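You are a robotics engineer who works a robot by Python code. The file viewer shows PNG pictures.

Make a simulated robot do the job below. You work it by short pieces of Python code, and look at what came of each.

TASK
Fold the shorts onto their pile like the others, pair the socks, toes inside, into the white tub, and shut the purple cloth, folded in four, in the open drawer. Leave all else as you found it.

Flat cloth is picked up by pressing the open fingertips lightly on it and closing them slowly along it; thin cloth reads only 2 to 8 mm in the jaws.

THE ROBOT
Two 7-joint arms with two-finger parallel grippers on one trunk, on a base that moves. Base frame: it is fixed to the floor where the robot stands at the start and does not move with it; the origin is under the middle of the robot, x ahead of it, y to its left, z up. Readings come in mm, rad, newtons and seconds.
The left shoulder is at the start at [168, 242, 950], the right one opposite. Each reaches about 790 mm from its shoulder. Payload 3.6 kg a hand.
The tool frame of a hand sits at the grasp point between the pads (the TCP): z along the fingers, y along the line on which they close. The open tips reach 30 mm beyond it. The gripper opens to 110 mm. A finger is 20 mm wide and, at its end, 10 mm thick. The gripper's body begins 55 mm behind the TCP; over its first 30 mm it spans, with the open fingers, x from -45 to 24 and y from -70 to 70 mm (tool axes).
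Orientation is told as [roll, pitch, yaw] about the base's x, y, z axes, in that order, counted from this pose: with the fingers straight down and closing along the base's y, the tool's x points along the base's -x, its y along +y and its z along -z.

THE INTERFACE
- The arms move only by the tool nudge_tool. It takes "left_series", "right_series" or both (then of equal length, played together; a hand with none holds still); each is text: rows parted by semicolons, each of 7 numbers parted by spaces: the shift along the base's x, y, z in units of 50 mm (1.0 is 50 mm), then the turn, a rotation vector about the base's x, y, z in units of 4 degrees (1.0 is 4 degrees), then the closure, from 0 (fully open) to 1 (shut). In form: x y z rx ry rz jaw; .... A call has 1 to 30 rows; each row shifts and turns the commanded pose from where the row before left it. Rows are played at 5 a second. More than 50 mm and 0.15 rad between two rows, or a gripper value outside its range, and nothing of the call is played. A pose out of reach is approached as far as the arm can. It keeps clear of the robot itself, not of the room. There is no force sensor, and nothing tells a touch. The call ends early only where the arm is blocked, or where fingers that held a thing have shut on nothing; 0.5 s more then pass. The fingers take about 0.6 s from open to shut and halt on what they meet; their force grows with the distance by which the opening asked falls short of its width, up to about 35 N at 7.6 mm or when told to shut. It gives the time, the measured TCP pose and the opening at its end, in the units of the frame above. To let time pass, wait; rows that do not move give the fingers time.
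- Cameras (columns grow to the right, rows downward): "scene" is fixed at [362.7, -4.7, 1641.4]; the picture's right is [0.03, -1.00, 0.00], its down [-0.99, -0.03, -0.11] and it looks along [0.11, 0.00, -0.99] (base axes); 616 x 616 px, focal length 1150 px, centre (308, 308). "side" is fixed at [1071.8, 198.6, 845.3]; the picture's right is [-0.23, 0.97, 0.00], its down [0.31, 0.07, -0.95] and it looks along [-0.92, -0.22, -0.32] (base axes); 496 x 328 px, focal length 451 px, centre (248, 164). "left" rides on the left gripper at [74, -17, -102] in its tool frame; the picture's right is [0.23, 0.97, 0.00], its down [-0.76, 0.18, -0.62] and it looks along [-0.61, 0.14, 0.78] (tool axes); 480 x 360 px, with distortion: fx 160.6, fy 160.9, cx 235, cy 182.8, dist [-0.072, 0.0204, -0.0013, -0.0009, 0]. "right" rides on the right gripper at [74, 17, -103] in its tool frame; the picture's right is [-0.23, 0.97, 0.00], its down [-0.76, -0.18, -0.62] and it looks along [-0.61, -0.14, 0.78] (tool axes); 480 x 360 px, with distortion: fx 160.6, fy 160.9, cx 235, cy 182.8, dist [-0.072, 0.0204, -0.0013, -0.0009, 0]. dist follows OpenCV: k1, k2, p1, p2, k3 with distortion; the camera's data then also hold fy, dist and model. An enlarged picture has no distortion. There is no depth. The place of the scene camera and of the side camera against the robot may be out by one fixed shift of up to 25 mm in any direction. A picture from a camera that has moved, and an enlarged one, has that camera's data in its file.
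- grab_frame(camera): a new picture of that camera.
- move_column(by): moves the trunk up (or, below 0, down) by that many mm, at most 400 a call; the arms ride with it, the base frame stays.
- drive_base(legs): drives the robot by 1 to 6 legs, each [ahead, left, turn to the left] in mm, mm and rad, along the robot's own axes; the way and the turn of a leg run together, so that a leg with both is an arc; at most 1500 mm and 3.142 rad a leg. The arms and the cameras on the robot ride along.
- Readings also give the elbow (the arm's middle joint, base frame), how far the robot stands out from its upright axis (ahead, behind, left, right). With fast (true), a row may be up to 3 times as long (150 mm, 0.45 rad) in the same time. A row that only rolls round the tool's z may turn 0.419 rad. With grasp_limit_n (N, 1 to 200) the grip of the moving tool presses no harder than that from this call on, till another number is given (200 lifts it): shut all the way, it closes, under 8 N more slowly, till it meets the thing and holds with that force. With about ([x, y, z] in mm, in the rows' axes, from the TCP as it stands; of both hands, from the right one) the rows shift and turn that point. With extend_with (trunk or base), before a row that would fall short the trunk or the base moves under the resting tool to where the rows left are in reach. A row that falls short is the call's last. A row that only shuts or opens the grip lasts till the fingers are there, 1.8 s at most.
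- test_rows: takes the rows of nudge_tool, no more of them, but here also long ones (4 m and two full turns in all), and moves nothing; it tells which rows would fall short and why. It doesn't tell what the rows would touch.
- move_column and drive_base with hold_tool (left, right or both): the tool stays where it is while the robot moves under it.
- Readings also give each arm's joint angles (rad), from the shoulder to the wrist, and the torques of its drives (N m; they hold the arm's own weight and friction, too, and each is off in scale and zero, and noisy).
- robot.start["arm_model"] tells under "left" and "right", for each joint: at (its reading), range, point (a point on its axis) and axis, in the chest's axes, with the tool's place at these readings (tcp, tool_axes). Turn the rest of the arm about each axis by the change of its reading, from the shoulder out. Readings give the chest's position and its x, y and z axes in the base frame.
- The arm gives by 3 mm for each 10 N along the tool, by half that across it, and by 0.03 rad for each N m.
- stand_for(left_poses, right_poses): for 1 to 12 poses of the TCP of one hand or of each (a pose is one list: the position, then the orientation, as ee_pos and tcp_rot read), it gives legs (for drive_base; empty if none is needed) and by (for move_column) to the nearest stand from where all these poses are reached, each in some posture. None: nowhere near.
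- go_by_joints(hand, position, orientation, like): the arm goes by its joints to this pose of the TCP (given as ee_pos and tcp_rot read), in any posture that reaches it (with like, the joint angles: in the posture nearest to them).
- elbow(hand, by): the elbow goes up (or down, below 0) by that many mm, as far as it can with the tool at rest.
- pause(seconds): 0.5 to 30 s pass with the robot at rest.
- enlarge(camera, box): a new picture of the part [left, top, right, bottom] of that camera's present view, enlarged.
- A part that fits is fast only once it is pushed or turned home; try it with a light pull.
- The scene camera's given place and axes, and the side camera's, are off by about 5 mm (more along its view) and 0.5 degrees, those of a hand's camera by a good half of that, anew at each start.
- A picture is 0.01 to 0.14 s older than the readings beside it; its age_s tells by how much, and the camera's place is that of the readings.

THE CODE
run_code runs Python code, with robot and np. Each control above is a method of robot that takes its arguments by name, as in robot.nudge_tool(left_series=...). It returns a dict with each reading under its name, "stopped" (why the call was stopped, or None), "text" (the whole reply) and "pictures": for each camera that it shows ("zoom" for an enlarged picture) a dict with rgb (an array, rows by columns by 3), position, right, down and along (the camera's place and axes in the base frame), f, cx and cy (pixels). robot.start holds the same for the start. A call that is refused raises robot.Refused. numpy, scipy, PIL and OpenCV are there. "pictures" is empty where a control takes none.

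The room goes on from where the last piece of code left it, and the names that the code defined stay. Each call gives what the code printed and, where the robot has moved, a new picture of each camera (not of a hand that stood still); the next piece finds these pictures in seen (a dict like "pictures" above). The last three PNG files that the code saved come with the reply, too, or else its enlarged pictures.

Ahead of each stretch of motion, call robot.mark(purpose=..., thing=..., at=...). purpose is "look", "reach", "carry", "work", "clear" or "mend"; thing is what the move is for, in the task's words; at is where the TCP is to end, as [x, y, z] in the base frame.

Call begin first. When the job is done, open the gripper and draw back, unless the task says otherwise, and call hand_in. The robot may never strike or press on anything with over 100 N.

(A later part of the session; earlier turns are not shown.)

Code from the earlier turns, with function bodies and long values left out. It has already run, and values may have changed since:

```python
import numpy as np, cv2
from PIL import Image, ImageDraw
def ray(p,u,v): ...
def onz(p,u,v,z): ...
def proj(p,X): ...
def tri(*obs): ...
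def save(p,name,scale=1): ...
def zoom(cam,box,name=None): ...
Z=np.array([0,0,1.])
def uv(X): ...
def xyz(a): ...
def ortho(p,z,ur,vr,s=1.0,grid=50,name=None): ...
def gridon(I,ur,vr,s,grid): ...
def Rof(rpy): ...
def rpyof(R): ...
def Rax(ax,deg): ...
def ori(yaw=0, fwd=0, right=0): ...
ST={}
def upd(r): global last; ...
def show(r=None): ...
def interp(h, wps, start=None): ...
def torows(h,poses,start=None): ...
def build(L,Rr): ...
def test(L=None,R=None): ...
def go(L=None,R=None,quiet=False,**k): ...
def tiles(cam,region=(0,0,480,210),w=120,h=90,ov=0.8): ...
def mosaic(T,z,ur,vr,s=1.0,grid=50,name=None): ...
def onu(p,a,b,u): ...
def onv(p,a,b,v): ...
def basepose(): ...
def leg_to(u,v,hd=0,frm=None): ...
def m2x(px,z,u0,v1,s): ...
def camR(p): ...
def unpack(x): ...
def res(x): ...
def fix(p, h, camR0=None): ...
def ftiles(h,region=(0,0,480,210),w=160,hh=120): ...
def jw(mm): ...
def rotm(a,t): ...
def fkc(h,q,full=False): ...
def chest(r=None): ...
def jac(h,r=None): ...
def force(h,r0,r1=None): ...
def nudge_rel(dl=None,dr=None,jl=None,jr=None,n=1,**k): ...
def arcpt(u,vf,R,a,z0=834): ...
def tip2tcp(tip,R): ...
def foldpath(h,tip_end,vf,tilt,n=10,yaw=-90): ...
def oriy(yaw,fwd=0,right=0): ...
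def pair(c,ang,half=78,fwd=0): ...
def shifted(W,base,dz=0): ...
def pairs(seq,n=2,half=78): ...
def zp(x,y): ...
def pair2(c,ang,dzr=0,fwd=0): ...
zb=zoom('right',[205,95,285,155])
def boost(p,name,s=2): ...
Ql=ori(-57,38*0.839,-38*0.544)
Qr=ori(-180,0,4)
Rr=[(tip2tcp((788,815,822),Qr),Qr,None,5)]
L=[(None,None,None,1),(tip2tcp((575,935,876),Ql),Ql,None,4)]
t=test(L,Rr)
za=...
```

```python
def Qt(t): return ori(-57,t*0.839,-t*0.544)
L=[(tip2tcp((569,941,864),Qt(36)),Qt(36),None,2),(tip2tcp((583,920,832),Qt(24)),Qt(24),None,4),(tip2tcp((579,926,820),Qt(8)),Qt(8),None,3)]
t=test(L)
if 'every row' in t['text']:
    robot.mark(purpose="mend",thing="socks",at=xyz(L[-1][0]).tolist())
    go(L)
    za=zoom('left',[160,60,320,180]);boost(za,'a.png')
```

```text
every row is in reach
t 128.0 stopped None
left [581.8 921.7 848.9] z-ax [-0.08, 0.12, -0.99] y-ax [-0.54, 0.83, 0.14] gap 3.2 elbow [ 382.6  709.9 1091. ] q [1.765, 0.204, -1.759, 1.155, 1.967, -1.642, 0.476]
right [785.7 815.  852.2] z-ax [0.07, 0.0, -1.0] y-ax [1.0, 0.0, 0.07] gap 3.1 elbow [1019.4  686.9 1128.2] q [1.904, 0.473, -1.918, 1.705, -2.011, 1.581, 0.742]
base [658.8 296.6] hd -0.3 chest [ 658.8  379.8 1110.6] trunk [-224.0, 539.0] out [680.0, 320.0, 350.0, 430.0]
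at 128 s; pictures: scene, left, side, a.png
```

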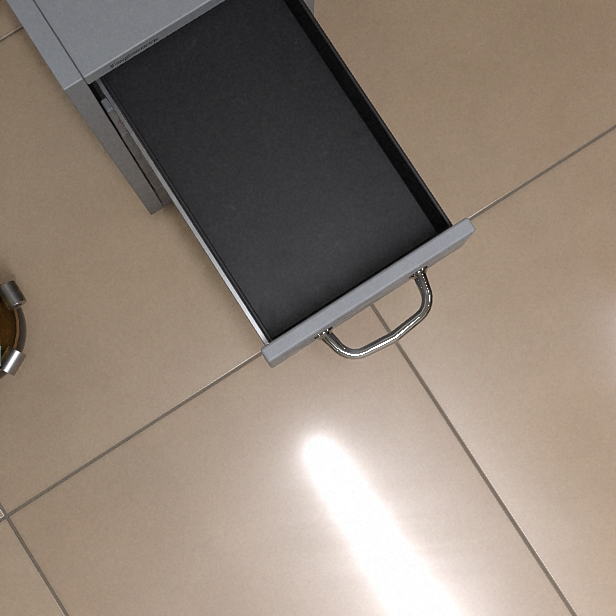

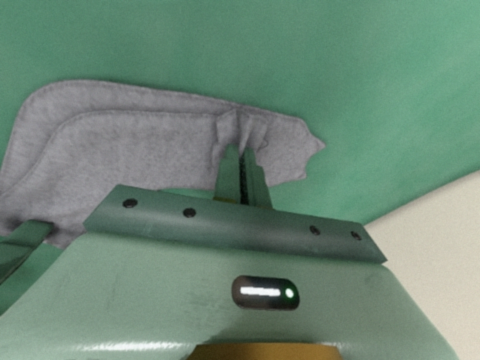

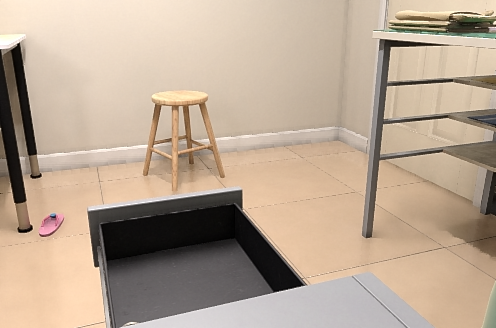

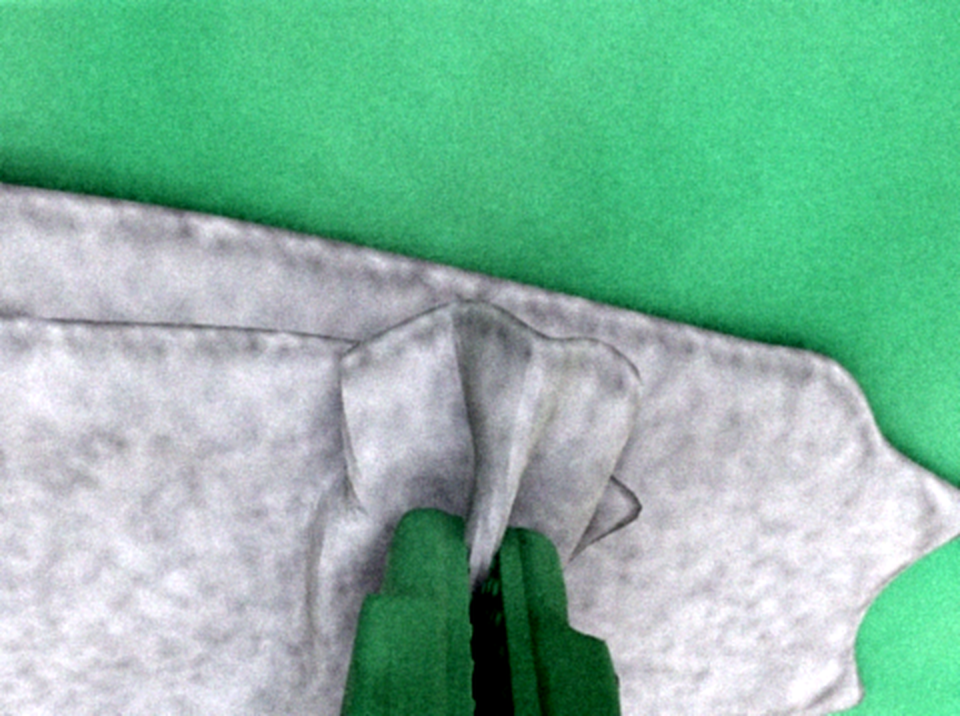

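```python
Qr=ori(-180,0,0)
L=[(tip2tcp((567,944,818),Qt(4)),Qt(4),None,3),(tip2tcp((566,946,813),Qt(2)),Qt(2),None,1),(tip2tcp((553,966,813),Qt(2)),Qt(2),jw(54),7)]
Rr=[(tip2tcp((793,815,818),Qr),Qr,None,3),(tip2tcp((794,815,813),Qr),Qr,None,1),(tip2tcp((818,815,813),Qr),Qr,jw(54),7)]
t=test(L,Rr)
if 'every row' in t['text']:
    robot.mark(purpose="clear",thing="socks",at=xyz(Rr[-1][0]).tolist())
    go(L,Rr)
    za=zoom('left',[120,60,360,240]);zb=zoom('right',[120,60,360,240]);boost(za,'a.png');boost(zb,'b.png')
```

```text
every row is in reach
t 130.7 stopped None
left [554.4 964.9 843. ] z-ax [-0.02, 0.02, -1.0] y-ax [-0.54, 0.84, 0.03] gap 53.6 elbow [ 417.8  710.2 1073. ] q [1.698, 0.093, -1.66, 0.702, 2.075, -1.716, 0.145]
right [817.3 815.  843.2] z-ax [-0.0, -0.01, -1.0] y-ax [1.0, -0.0, -0.0] gap 53.8 elbow [1054.2  670.5 1117. ] q [1.871, 0.599, -1.902, 1.738, -1.991, 1.515, 0.686]
base [658.8 296.6] hd -0.3 chest [ 658.8  379.5 1110.7] trunk [-224.0, 539.0] out [720.0, 320.0, 310.0, 470.0]
at 131 s; pictures: scene, right, left, side, a.png, b.png
```

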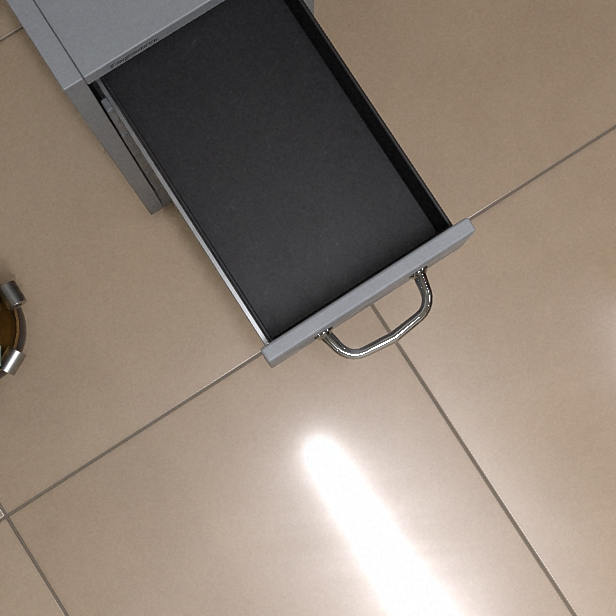

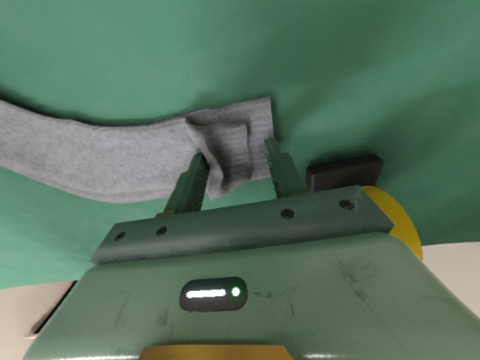

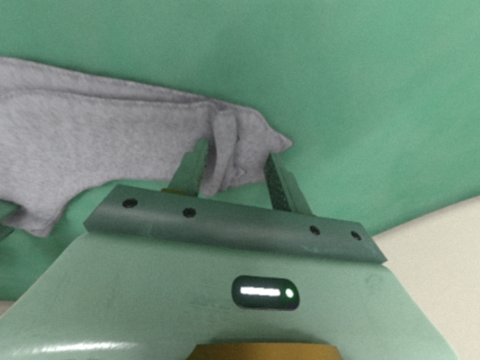

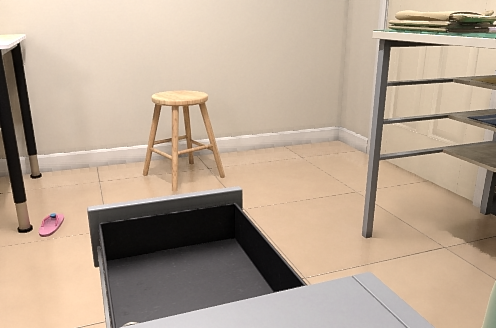

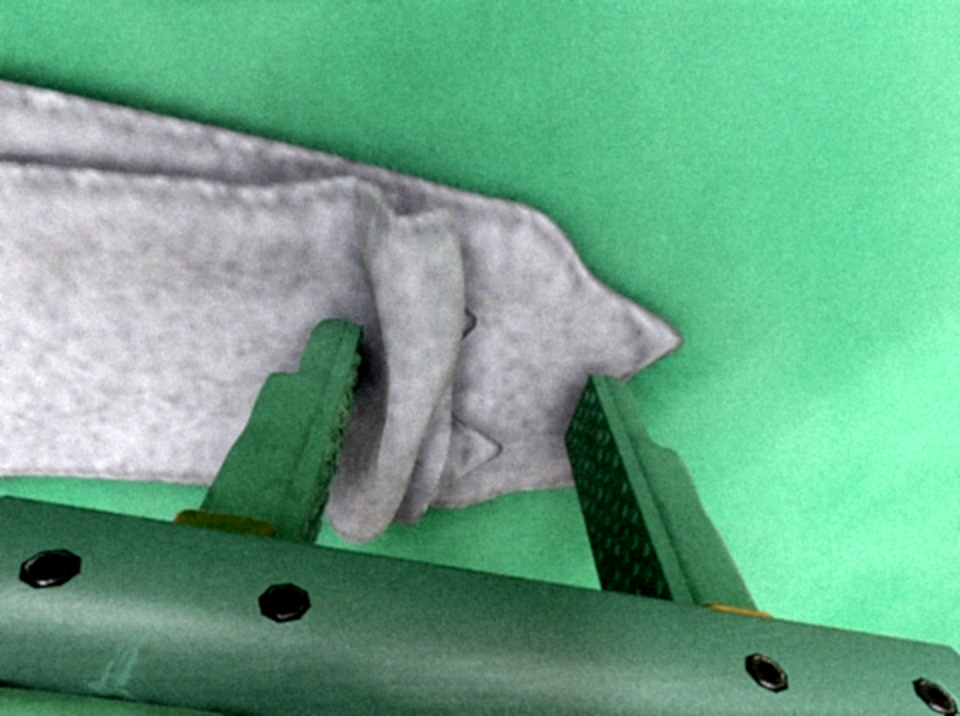

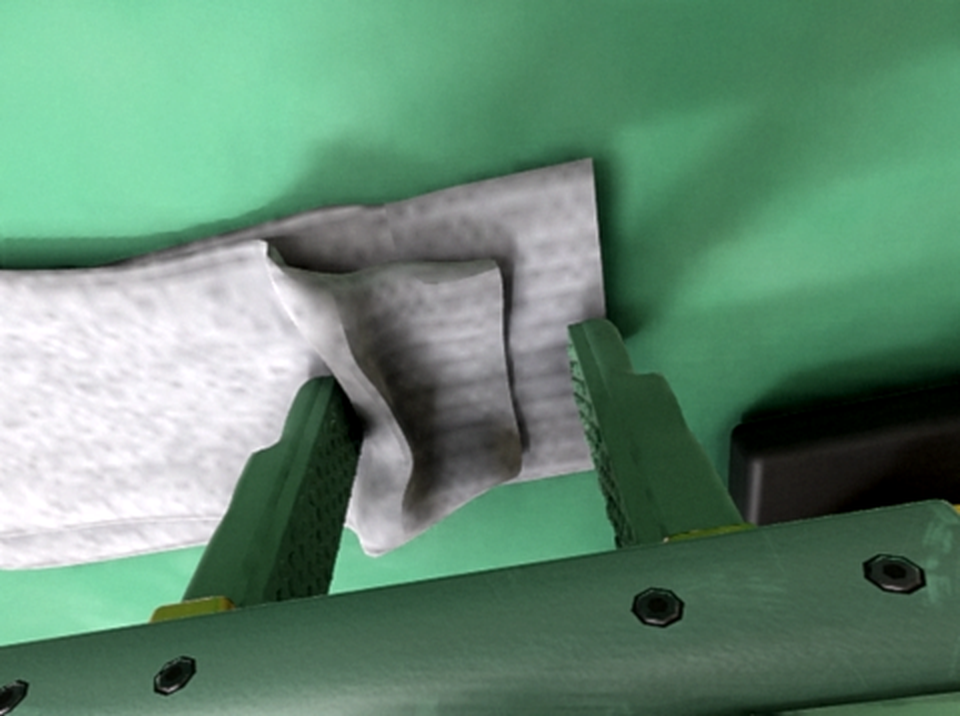

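```python
Ql=Qt(-2.5)
L=[(tip2tcp((549,972,812),Ql),Ql,jw(66),2),(tip2tcp((549,972,805.5),Ql),Ql,None,2)]
Rr=[((822,812,930),None,jw(66),2),((900,790,1010),None,jw(74),2)]
t=test(L,[(Rr[0][0],None,jw(66),2),(Rr[1][0],None,jw(74),3)])
if 'every row' in t['text']:
    robot.mark(purpose="reach",thing="socks",at=xyz(L[-1][0]).tolist())
    r0=last
    go(L,[(Rr[0][0],None,jw(66),2),(Rr[1][0],None,jw(74),3)]);print(force('left',r0),L[-1][0])
    za=zoom('left',[160,90,320,210]);boost(za,'a.png')
    TRg=ftiles('right',(0,0,480,220));mosaic(TRg,808,(480,950),(700,1100),2,25,'b.png')
```

```text
every row is in reach
t 132.2 stopped None
left [547.8 973.  836.2] z-ax [0.02, -0.03, -1.0] y-ax [-0.55, 0.84, -0.04] gap 65.7 elbow [ 447.9  707.8 1064.9] q [1.667, -0.002, -1.607, 0.435, 2.124, -1.752, -0.01]
right [ 899.6  790.4 1009.6] z-ax [0.0, -0.01, -1.0] y-ax [1.0, -0.0, 0.0] gap 73.8 elbow [1119.   602.3 1200.9] q [2.267, 0.859, -1.876, 1.871, -1.861, 1.873, 0.367]
base [658.8 296.6] hd -0.3 chest [ 658.8  379.6 1110.6] trunk [-224.0, 539.0] out [740.0, 320.0, 300.0, 530.0]
[-0.1  1.1  1. ] [548.3 973.1 835.5]
at 132 s; pictures: scene, right, left, side, a.png, b.png
```

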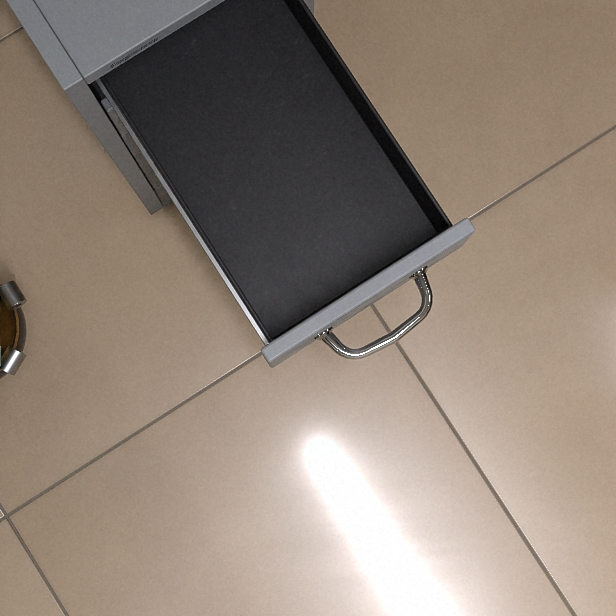

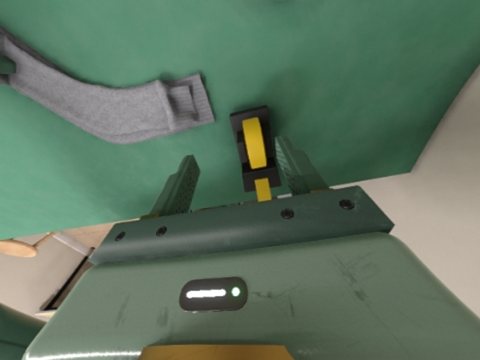

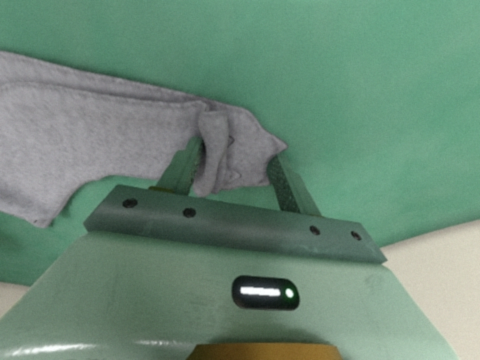

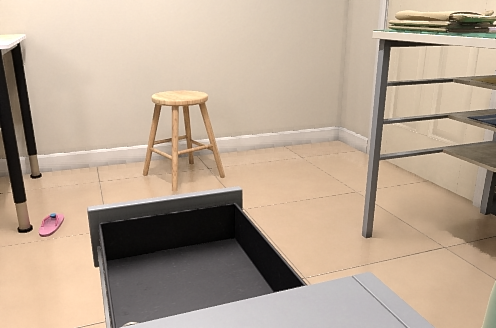

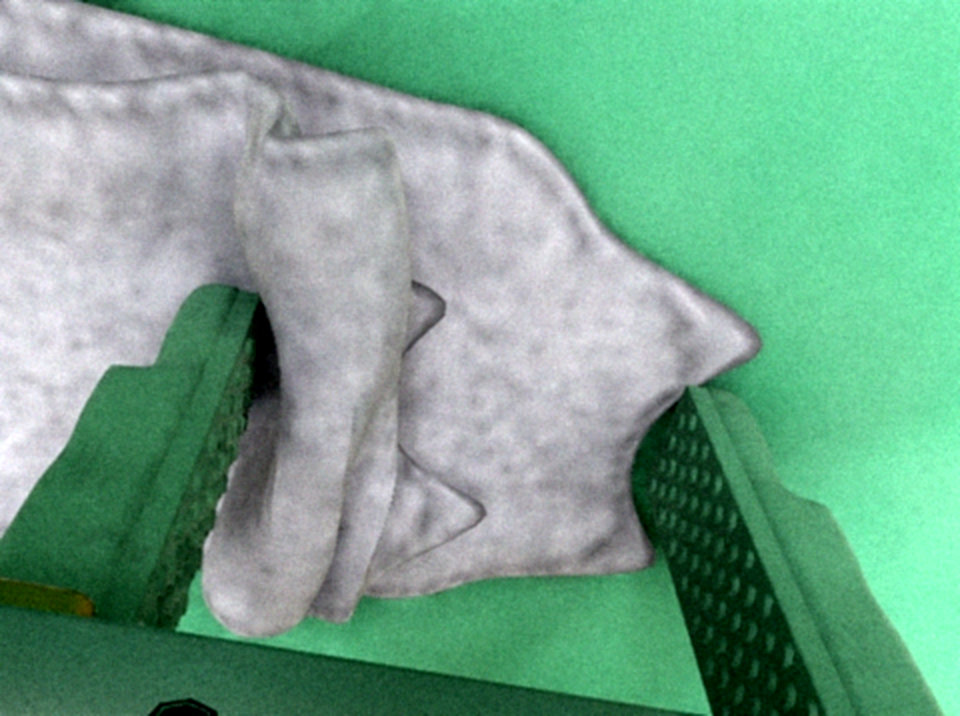

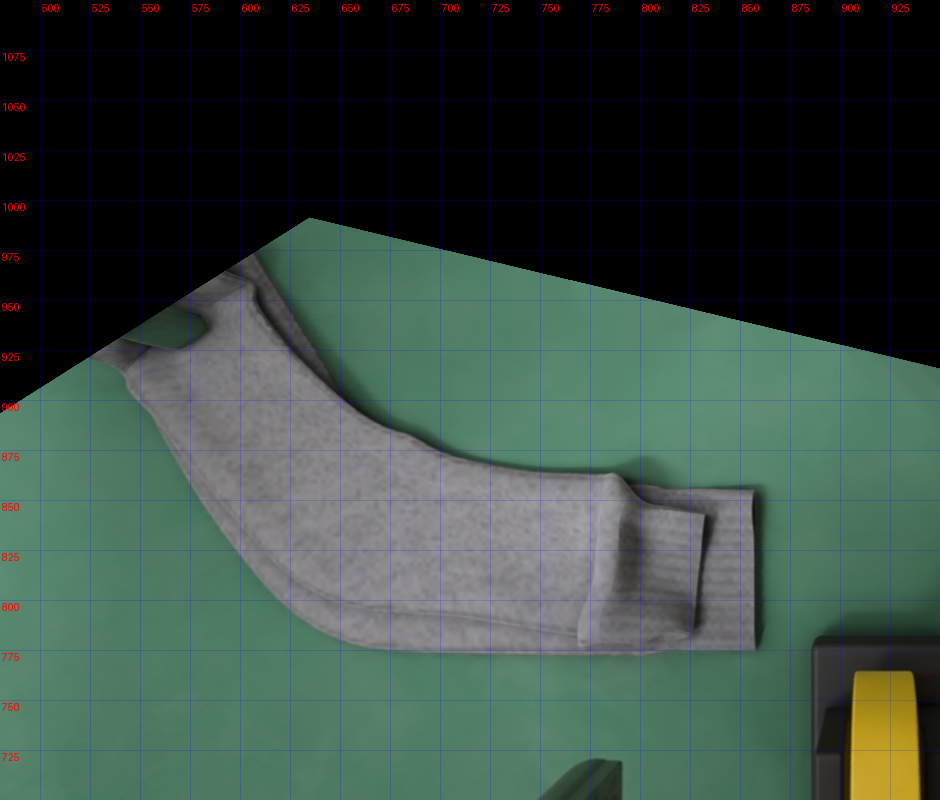

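```python
robot.mark(purpose="work",thing="socks",at=xyz((561,953,835)).tolist())
r0=last;pl=uv(ST['left'][0])
go([(pl+(0,0,-4),None,None,2)],quiet=True);print(uv(ST['left'][0]),force('left',r0))
nudge_rel((13,-20,0),None,1,n=10)
za=zoom('left',[180,100,300,190]);boost(za,'a.png')
```

```text
[548.1 973.1 835.7] [-1.1 -3.5  8.6]
t 135.3 stopped None
left [559.5 954.6 836.1] z-ax [0.02, -0.02, -1.0] y-ax [-0.55, 0.84, -0.03] gap 7.8 elbow [ 413.5  709.1 1066. ] q [1.674, 0.108, -1.625, 0.721, 2.101, -1.73, 0.154]
right [ 900.3  789.8 1009.5] z-ax [-0.0, -0.0, -1.0] y-ax [1.0, -0.0, 0.0] gap 73.8 elbow [1119.5  601.6 1200. ] q [2.265, 0.862, -1.876, 1.873, -1.861, 1.869, 0.367]
base [658.8 296.6] hd -0.3 chest [ 659.   379.  1110.7] trunk [-224.0, 539.0] out [720.0, 320.0, 310.0, 530.0]
at 135 s; pictures: scene, left, side, a.png
```

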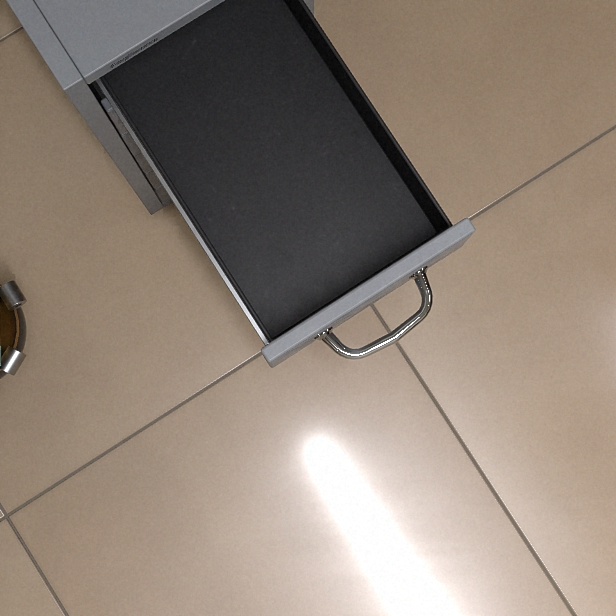

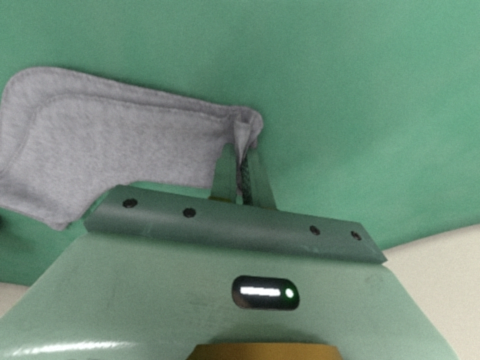

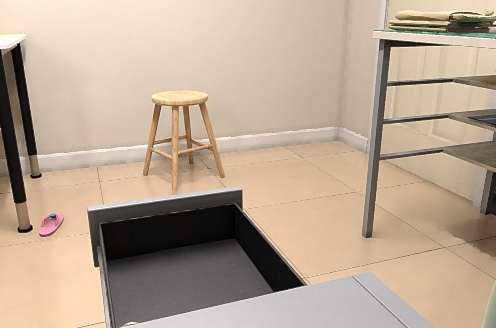

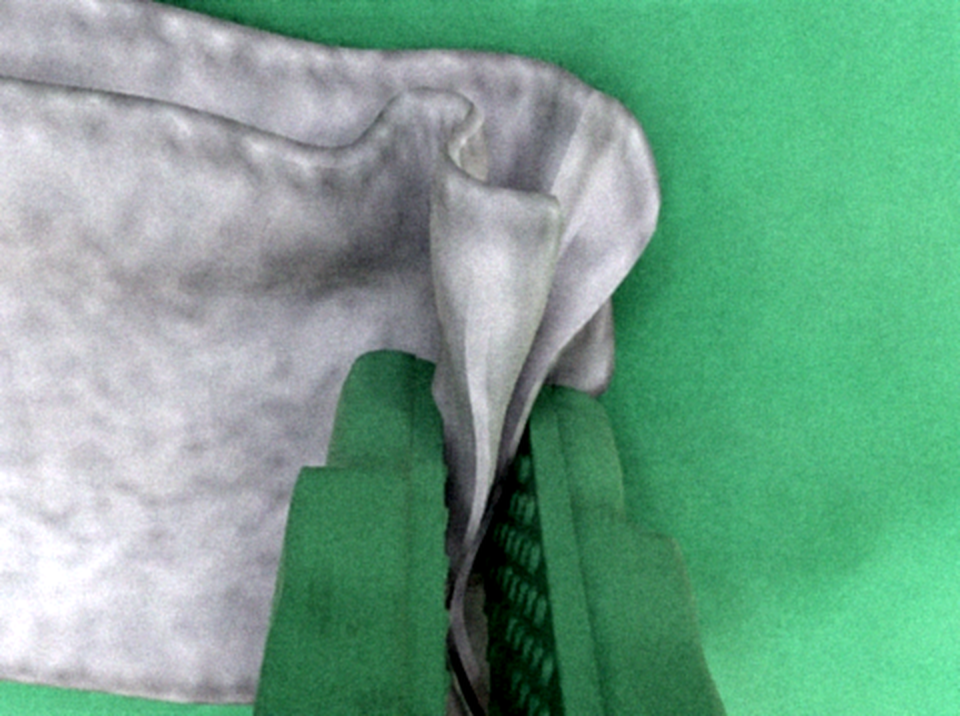

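```python
def ori_d(yaw,dirdeg,tilt):
    # fingers lean by tilt toward the table direction dirdeg (deg from +u)
    return ori(yaw,tilt*np.sin(np.radians(dirdeg)),tilt*np.cos(np.radians(dirdeg)))
def dvec(a): return np.array([np.cos(np.radians(a)),np.sin(np.radians(a)),0])
P1=np.array([600,897,806.]);L=[]
for s in np.linspace(0,1,13)[1:]:
    a=np.radians(162*s);rr=69+(59-69)*min(1,s*1.6)
    tip=P1+(dvec(125) if np.cos(a)>0 else dvec(143))*rr*np.cos(a)+Z*(rr*np.sin(a))
    Q=ori_d(-57+20*s,123+20*s,36*s**1.3)
    L.append((tip2tcp(tip,Q),Q,None,1))
print(tip)
t=test(L)
if 'every row' in t['text']:
    robot.mark(purpose="work",thing="socks",at=xyz(L[-1][0]).tolist())
    go(L)
    za=zoom('left',[120,60,360,240]);boost(za,'a.png')
    TRg=ftiles('right',(0,0,320,220));mosaic(TRg,812,(480,950),(700,1100),2,25,'b.png')
```

```text
[644.8 863.2 824.2]
every row is in reach
t 140.5 stopped None
left [660.8 851.9 845.1] z-ax [-0.47, 0.34, -0.81] y-ax [-0.65, 0.49, 0.58] gap 7.8 elbow [ 501.8  699.9 1123.8] q [1.902, -0.192, -2.096, 1.251, 2.002, -1.859, 1.408]
right [ 900.1  790.  1009.8] z-ax [-0.0, -0.0, -1.0] y-ax [1.0, -0.0, 0.0] gap 73.8 elbow [1119.5  601.6 1200. ] q [2.265, 0.862, -1.876, 1.873, -1.861, 1.871, 0.367]
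base [658.8 296.6] hd -0.3 chest [ 659.1  379.4 1110.8] trunk [-224.0, 539.0] out [600.0, 320.0, 300.0, 530.0]
at 142 s; pictures: scene, left, side, a.png, b.png
```

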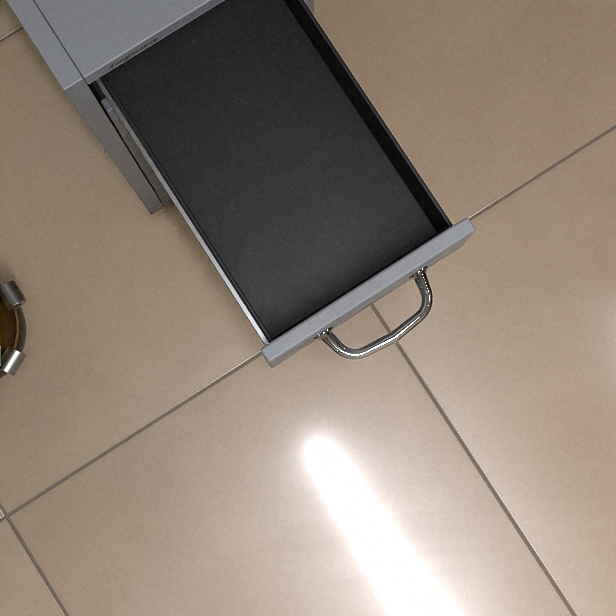

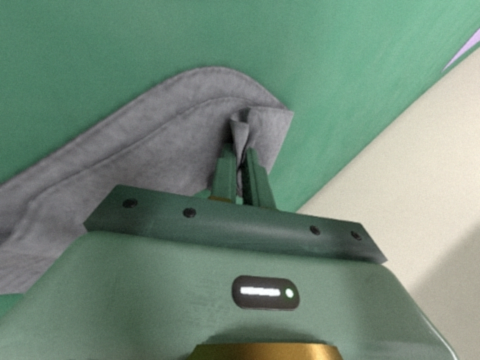

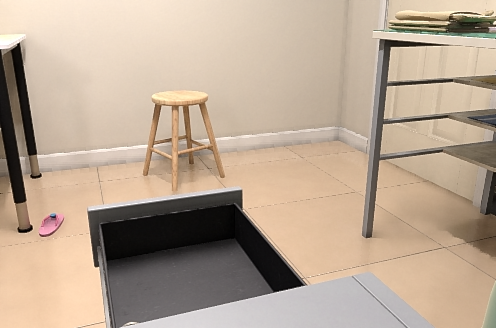

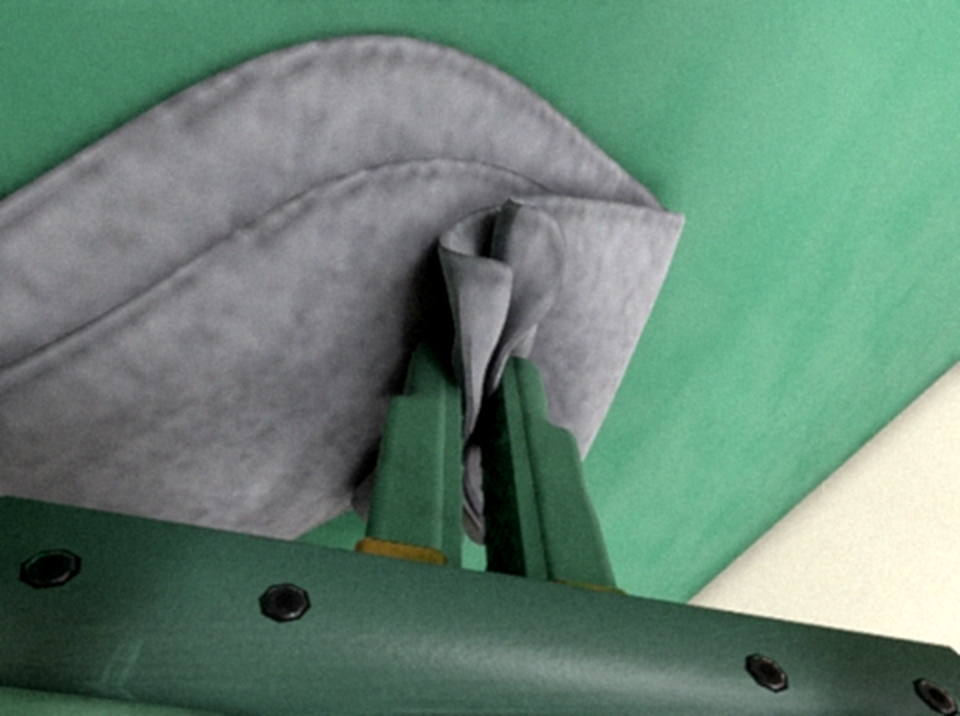

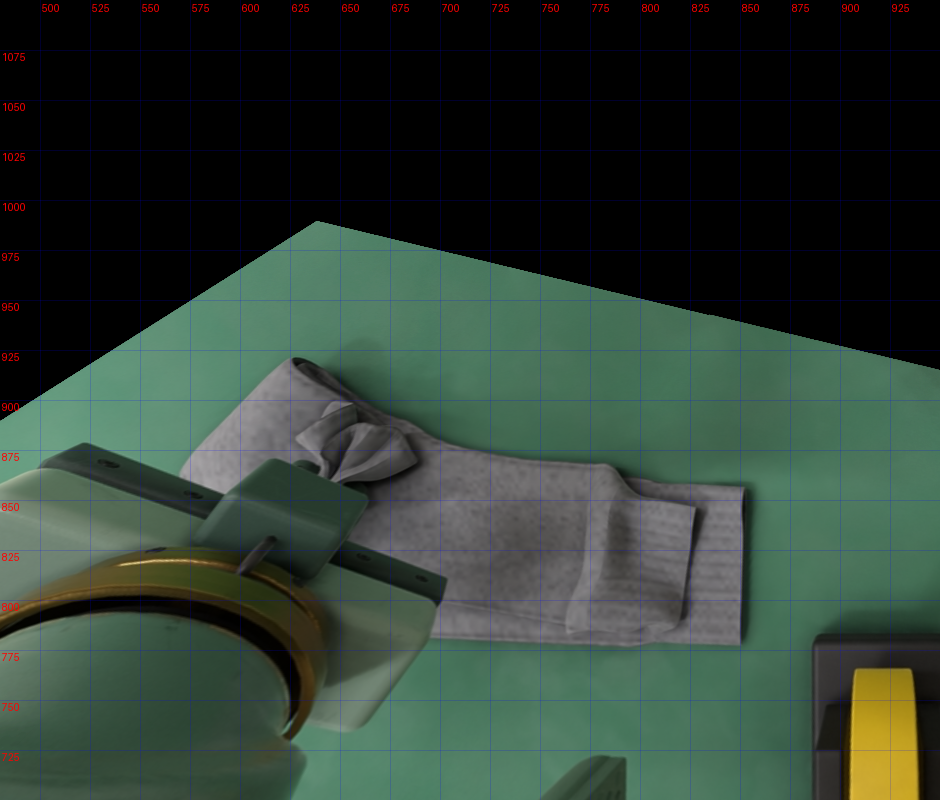

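```python
Q1=ori_d(-37,143,14);Q2=ori_d(-37,143,6);Q3=ori(-50)
L=[(tip2tcp((662,851,824),Q1),Q1,jw(44),4),(tip2tcp((690,830,826),Q2),Q2,None,4),(tip2tcp((680,835,880),Q2),Q2,None,2),((520,830,990),Q3,None,6)]
Qr=ori(-180,0,-2.5)
Rr=[(None,None,None,11),((828,815,960),Qr,jw(82),3),((820,816,880),None,None,3)]
t=test(L,Rr)
if 'every row' in t['text']:
    robot.mark(purpose="clear",thing="socks",at=xyz((520,830,990)).tolist())
    go(L,Rr)
    TLg=ftiles('left',(0,0,480,220));mosaic(TLg,815,(480,900),(700,1050),2.2,25,'a.png')
    TRg=ftiles('right',(0,0,400,220));mosaic(TRg,812,(480,950),(700,1050),2.2,25,'b.png')
```

```text
every row is in reach
t 148.5 stopped None
left [519.3 829.6 990. ] z-ax [-0.0, 0.0, -1.0] y-ax [-0.65, 0.76, 0.0] gap 43.7 elbow [ 277.8  669.9 1175.9] q [2.051, 0.557, -1.693, 1.662, 2.396, -1.904, 0.834]
right [821.1 816.6 880. ] z-ax [-0.05, -0.01, -1.0] y-ax [1.0, 0.0, -0.05] gap 81.8 elbow [1065.7  662.6 1135.2] q [1.929, 0.642, -1.869, 1.761, -1.93, 1.545, 0.627]
base [658.8 296.6] hd -0.3 chest [ 659.   378.8 1112.5] trunk [-224.0, 539.0] out [620.0, 320.0, 450.0, 480.0]
at 149 s; pictures: scene, right, left, side, a.png, b.png
```

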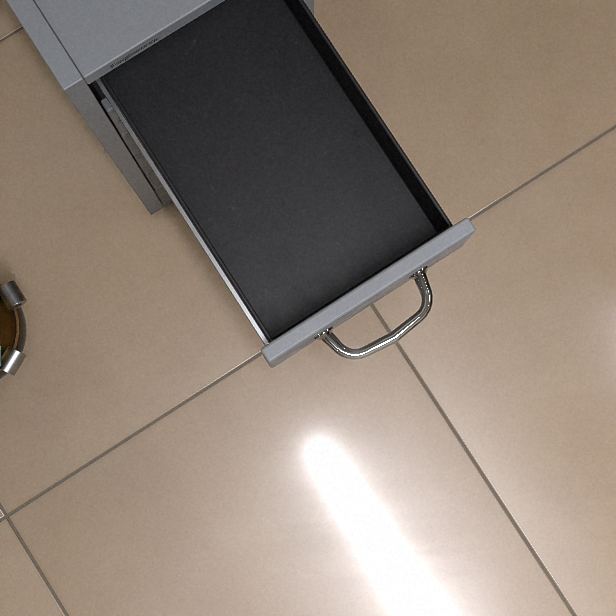

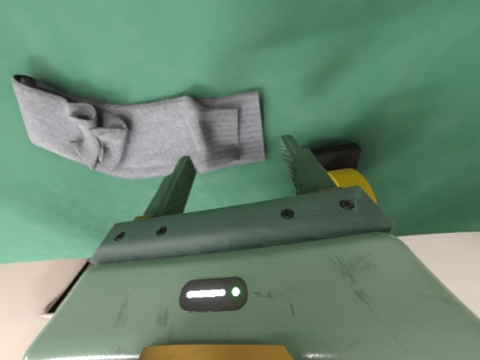

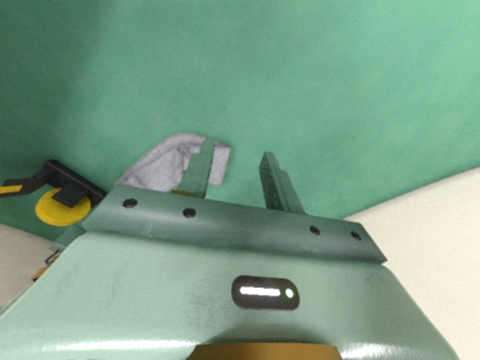

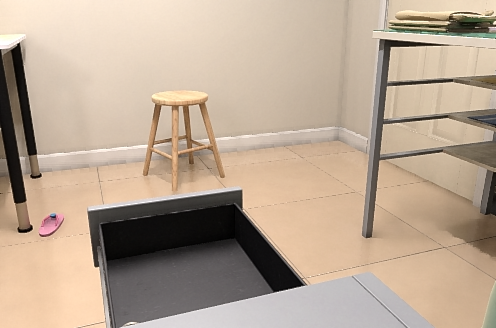

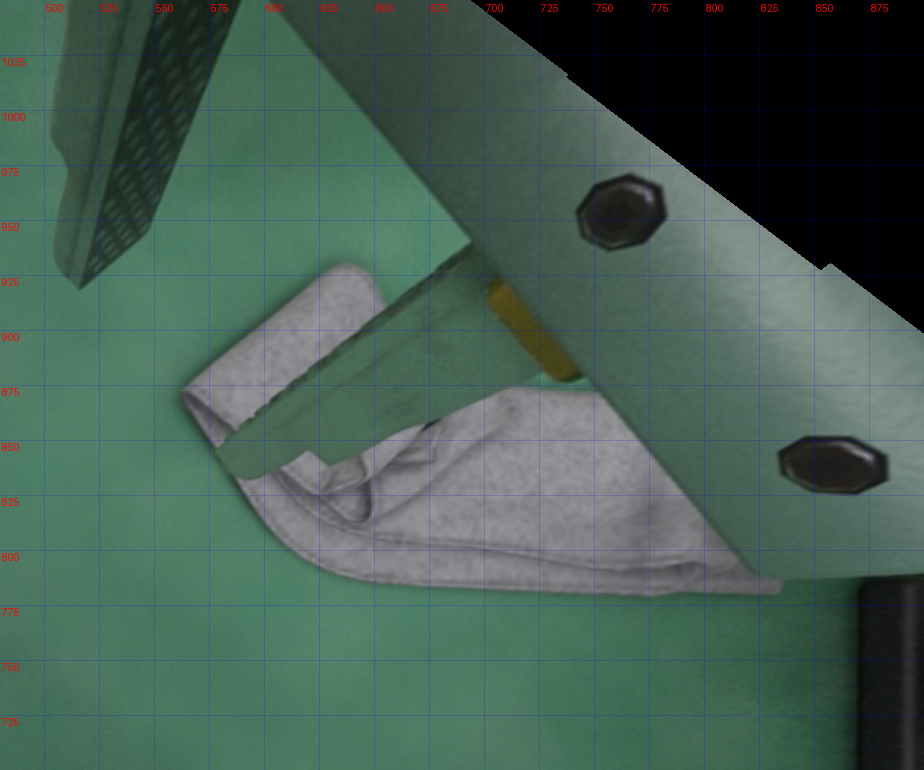

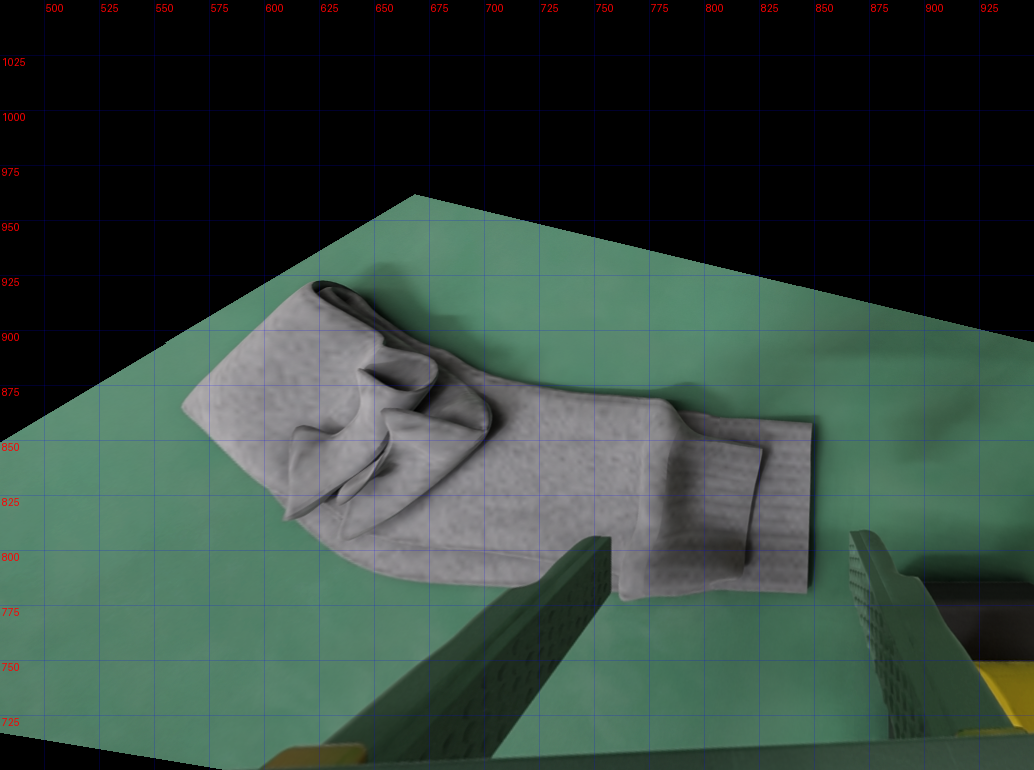

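```python
Qr=ori(-181,0,-2.5)
Rr=[((826,819,850),Qr,jw(55),3),((826,819,838),None,None,2),((826,819,833),None,None,1)]
robot.mark(purpose="reach",thing="socks",at=xyz((826,819,835)).tolist())
r0=last
go(None,Rr);print(force('right',r0))
zb=zoom('right',[160,80,320,200]);boost(zb,'a.png')
```

```text
t 150.2 stopped None
left [519.3 829.6 989.7] z-ax [-0.0, 0.0, -1.0] y-ax [-0.65, 0.76, 0.0] gap 43.7 elbow [ 277.9  669.7 1174.8] q [2.049, 0.557, -1.693, 1.66, 2.395, -1.904, 0.833]
right [825.5 818.7 836. ] z-ax [-0.04, 0.01, -1.0] y-ax [1.0, -0.02, -0.04] gap 54.6 elbow [1064.7  664.6 1111.1] q [1.838, 0.637, -1.89, 1.735, -1.993, 1.461, 0.684]
base [658.8 296.6] hd -0.3 chest [ 659.   378.3 1112.6] trunk [-224.0, 539.0] out [620.0, 320.0, 450.0, 480.0]
[2.1 0.7 6.4]
at 150 s; pictures: scene, right, side, a.png
```

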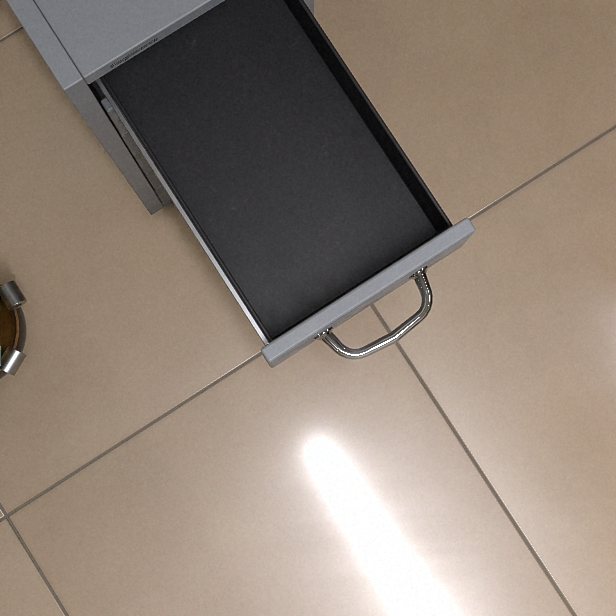

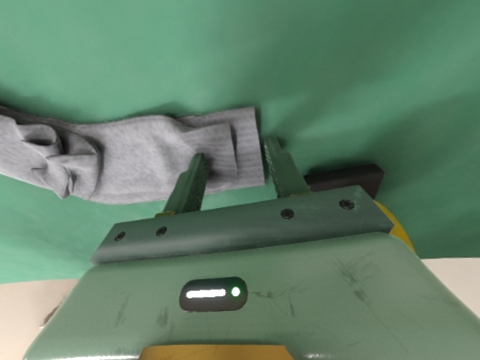

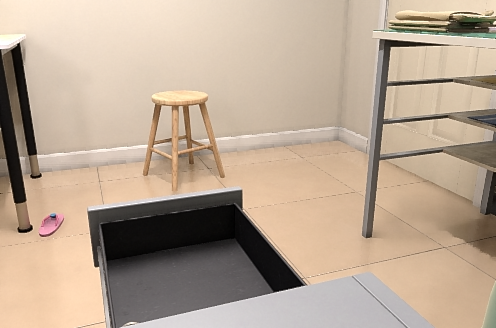

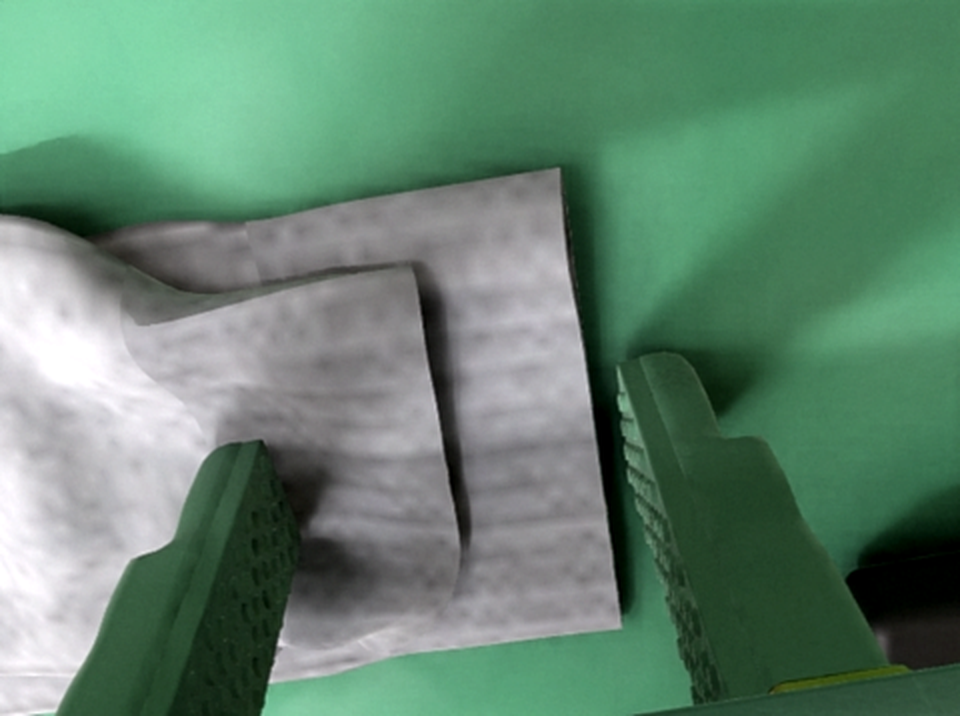

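```python
robot.mark(purpose="work",thing="socks",at=xyz((700,822,930)).tolist())
pr=uv(ST['right'][0])
Ql=ori_d(-62,25,14)
go([((400,790,1010),Ql,None,9)],[(pr+(-20,0,-1),None,1,9)])
zb=zoom('right',[180,100,300,190]);boost(zb,'a.png')
P2=np.array([697,823,806.]);t0=uv(ST['right'][0]+30*ST['right'][1][:,2]);R_=np.linalg.norm((t0-P2)[:2]);print(t0,R_)
def cuffpath(degs):
    out=[]
    for dg in degs:
        a=np.radians(dg);s=dg/155;rr=R_-3-10*s
        d=dvec(-2) if dg<90 else dvec(143)
        tip=P2+d*rr*abs(np.cos(a))+Z*(rr*np.sin(a))
        Q=ori_d(-181-36*min(1,s*1.2),-20,6*s)
        out.append((tip2tcp(tip,Q),Q,None,1))
    return out
go(None,cuffpath([12,24,36,48,60]))
zb=zoom('right',[120,60,360,240]);boost(zb,'b.png')
za=zoom('left',[120,60,360,240]);boost(za,'c.png')
```

```text
t 153.1 stopped None
left [ 400.6  790.4 1010.9] z-ax [0.22, 0.1, -0.97] y-ax [-0.46, 0.89, -0.02] gap 43.7 elbow [ 157.8  570.1 1140.2] q [1.963, 1.07, -1.496, 1.937, 2.368, -1.829, 0.379]
right [807.6 819.1 836.6] z-ax [-0.05, 0.0, -1.0] y-ax [1.0, -0.02, -0.05] gap 5.0 elbow [1051.7  672.2 1109.1] q [1.831, 0.59, -1.88, 1.714, -1.991, 1.47, 0.71]
base [658.8 296.6] hd -0.3 chest [ 659.4  377.8 1112.5] trunk [-224.0, 539.0] out [620.0, 320.0, 570.0, 460.0]
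[806.3 819.3 806.6] 109.33166971442417
t 154.6 stopped None
left [ 400.2  791.4 1010.7] z-ax [0.22, 0.1, -0.97] y-ax [-0.46, 0.89, -0.02] gap 43.7 elbow [ 157.8  570.1 1140.2] q [1.963, 1.072, -1.496, 1.936, 2.37, -1.829, 0.379]
right [746.3 821.5 920.5] z-ax [0.04, -0.01, -1.0] y-ax [0.95, -0.3, 0.04] gap 5.0 elbow [ 993.1  692.9 1157.2] q [1.981, 0.387, -1.812, 1.621, -1.937, 1.726, 0.977]
base [658.8 296.6] hd -0.3 chest [ 659.   378.7 1112.3] trunk [-224.0, 539.0] out [620.0, 320.0, 570.0, 400.0]
at 155 s; pictures: scene, right, left, side, a.png, b.png, c.png
```

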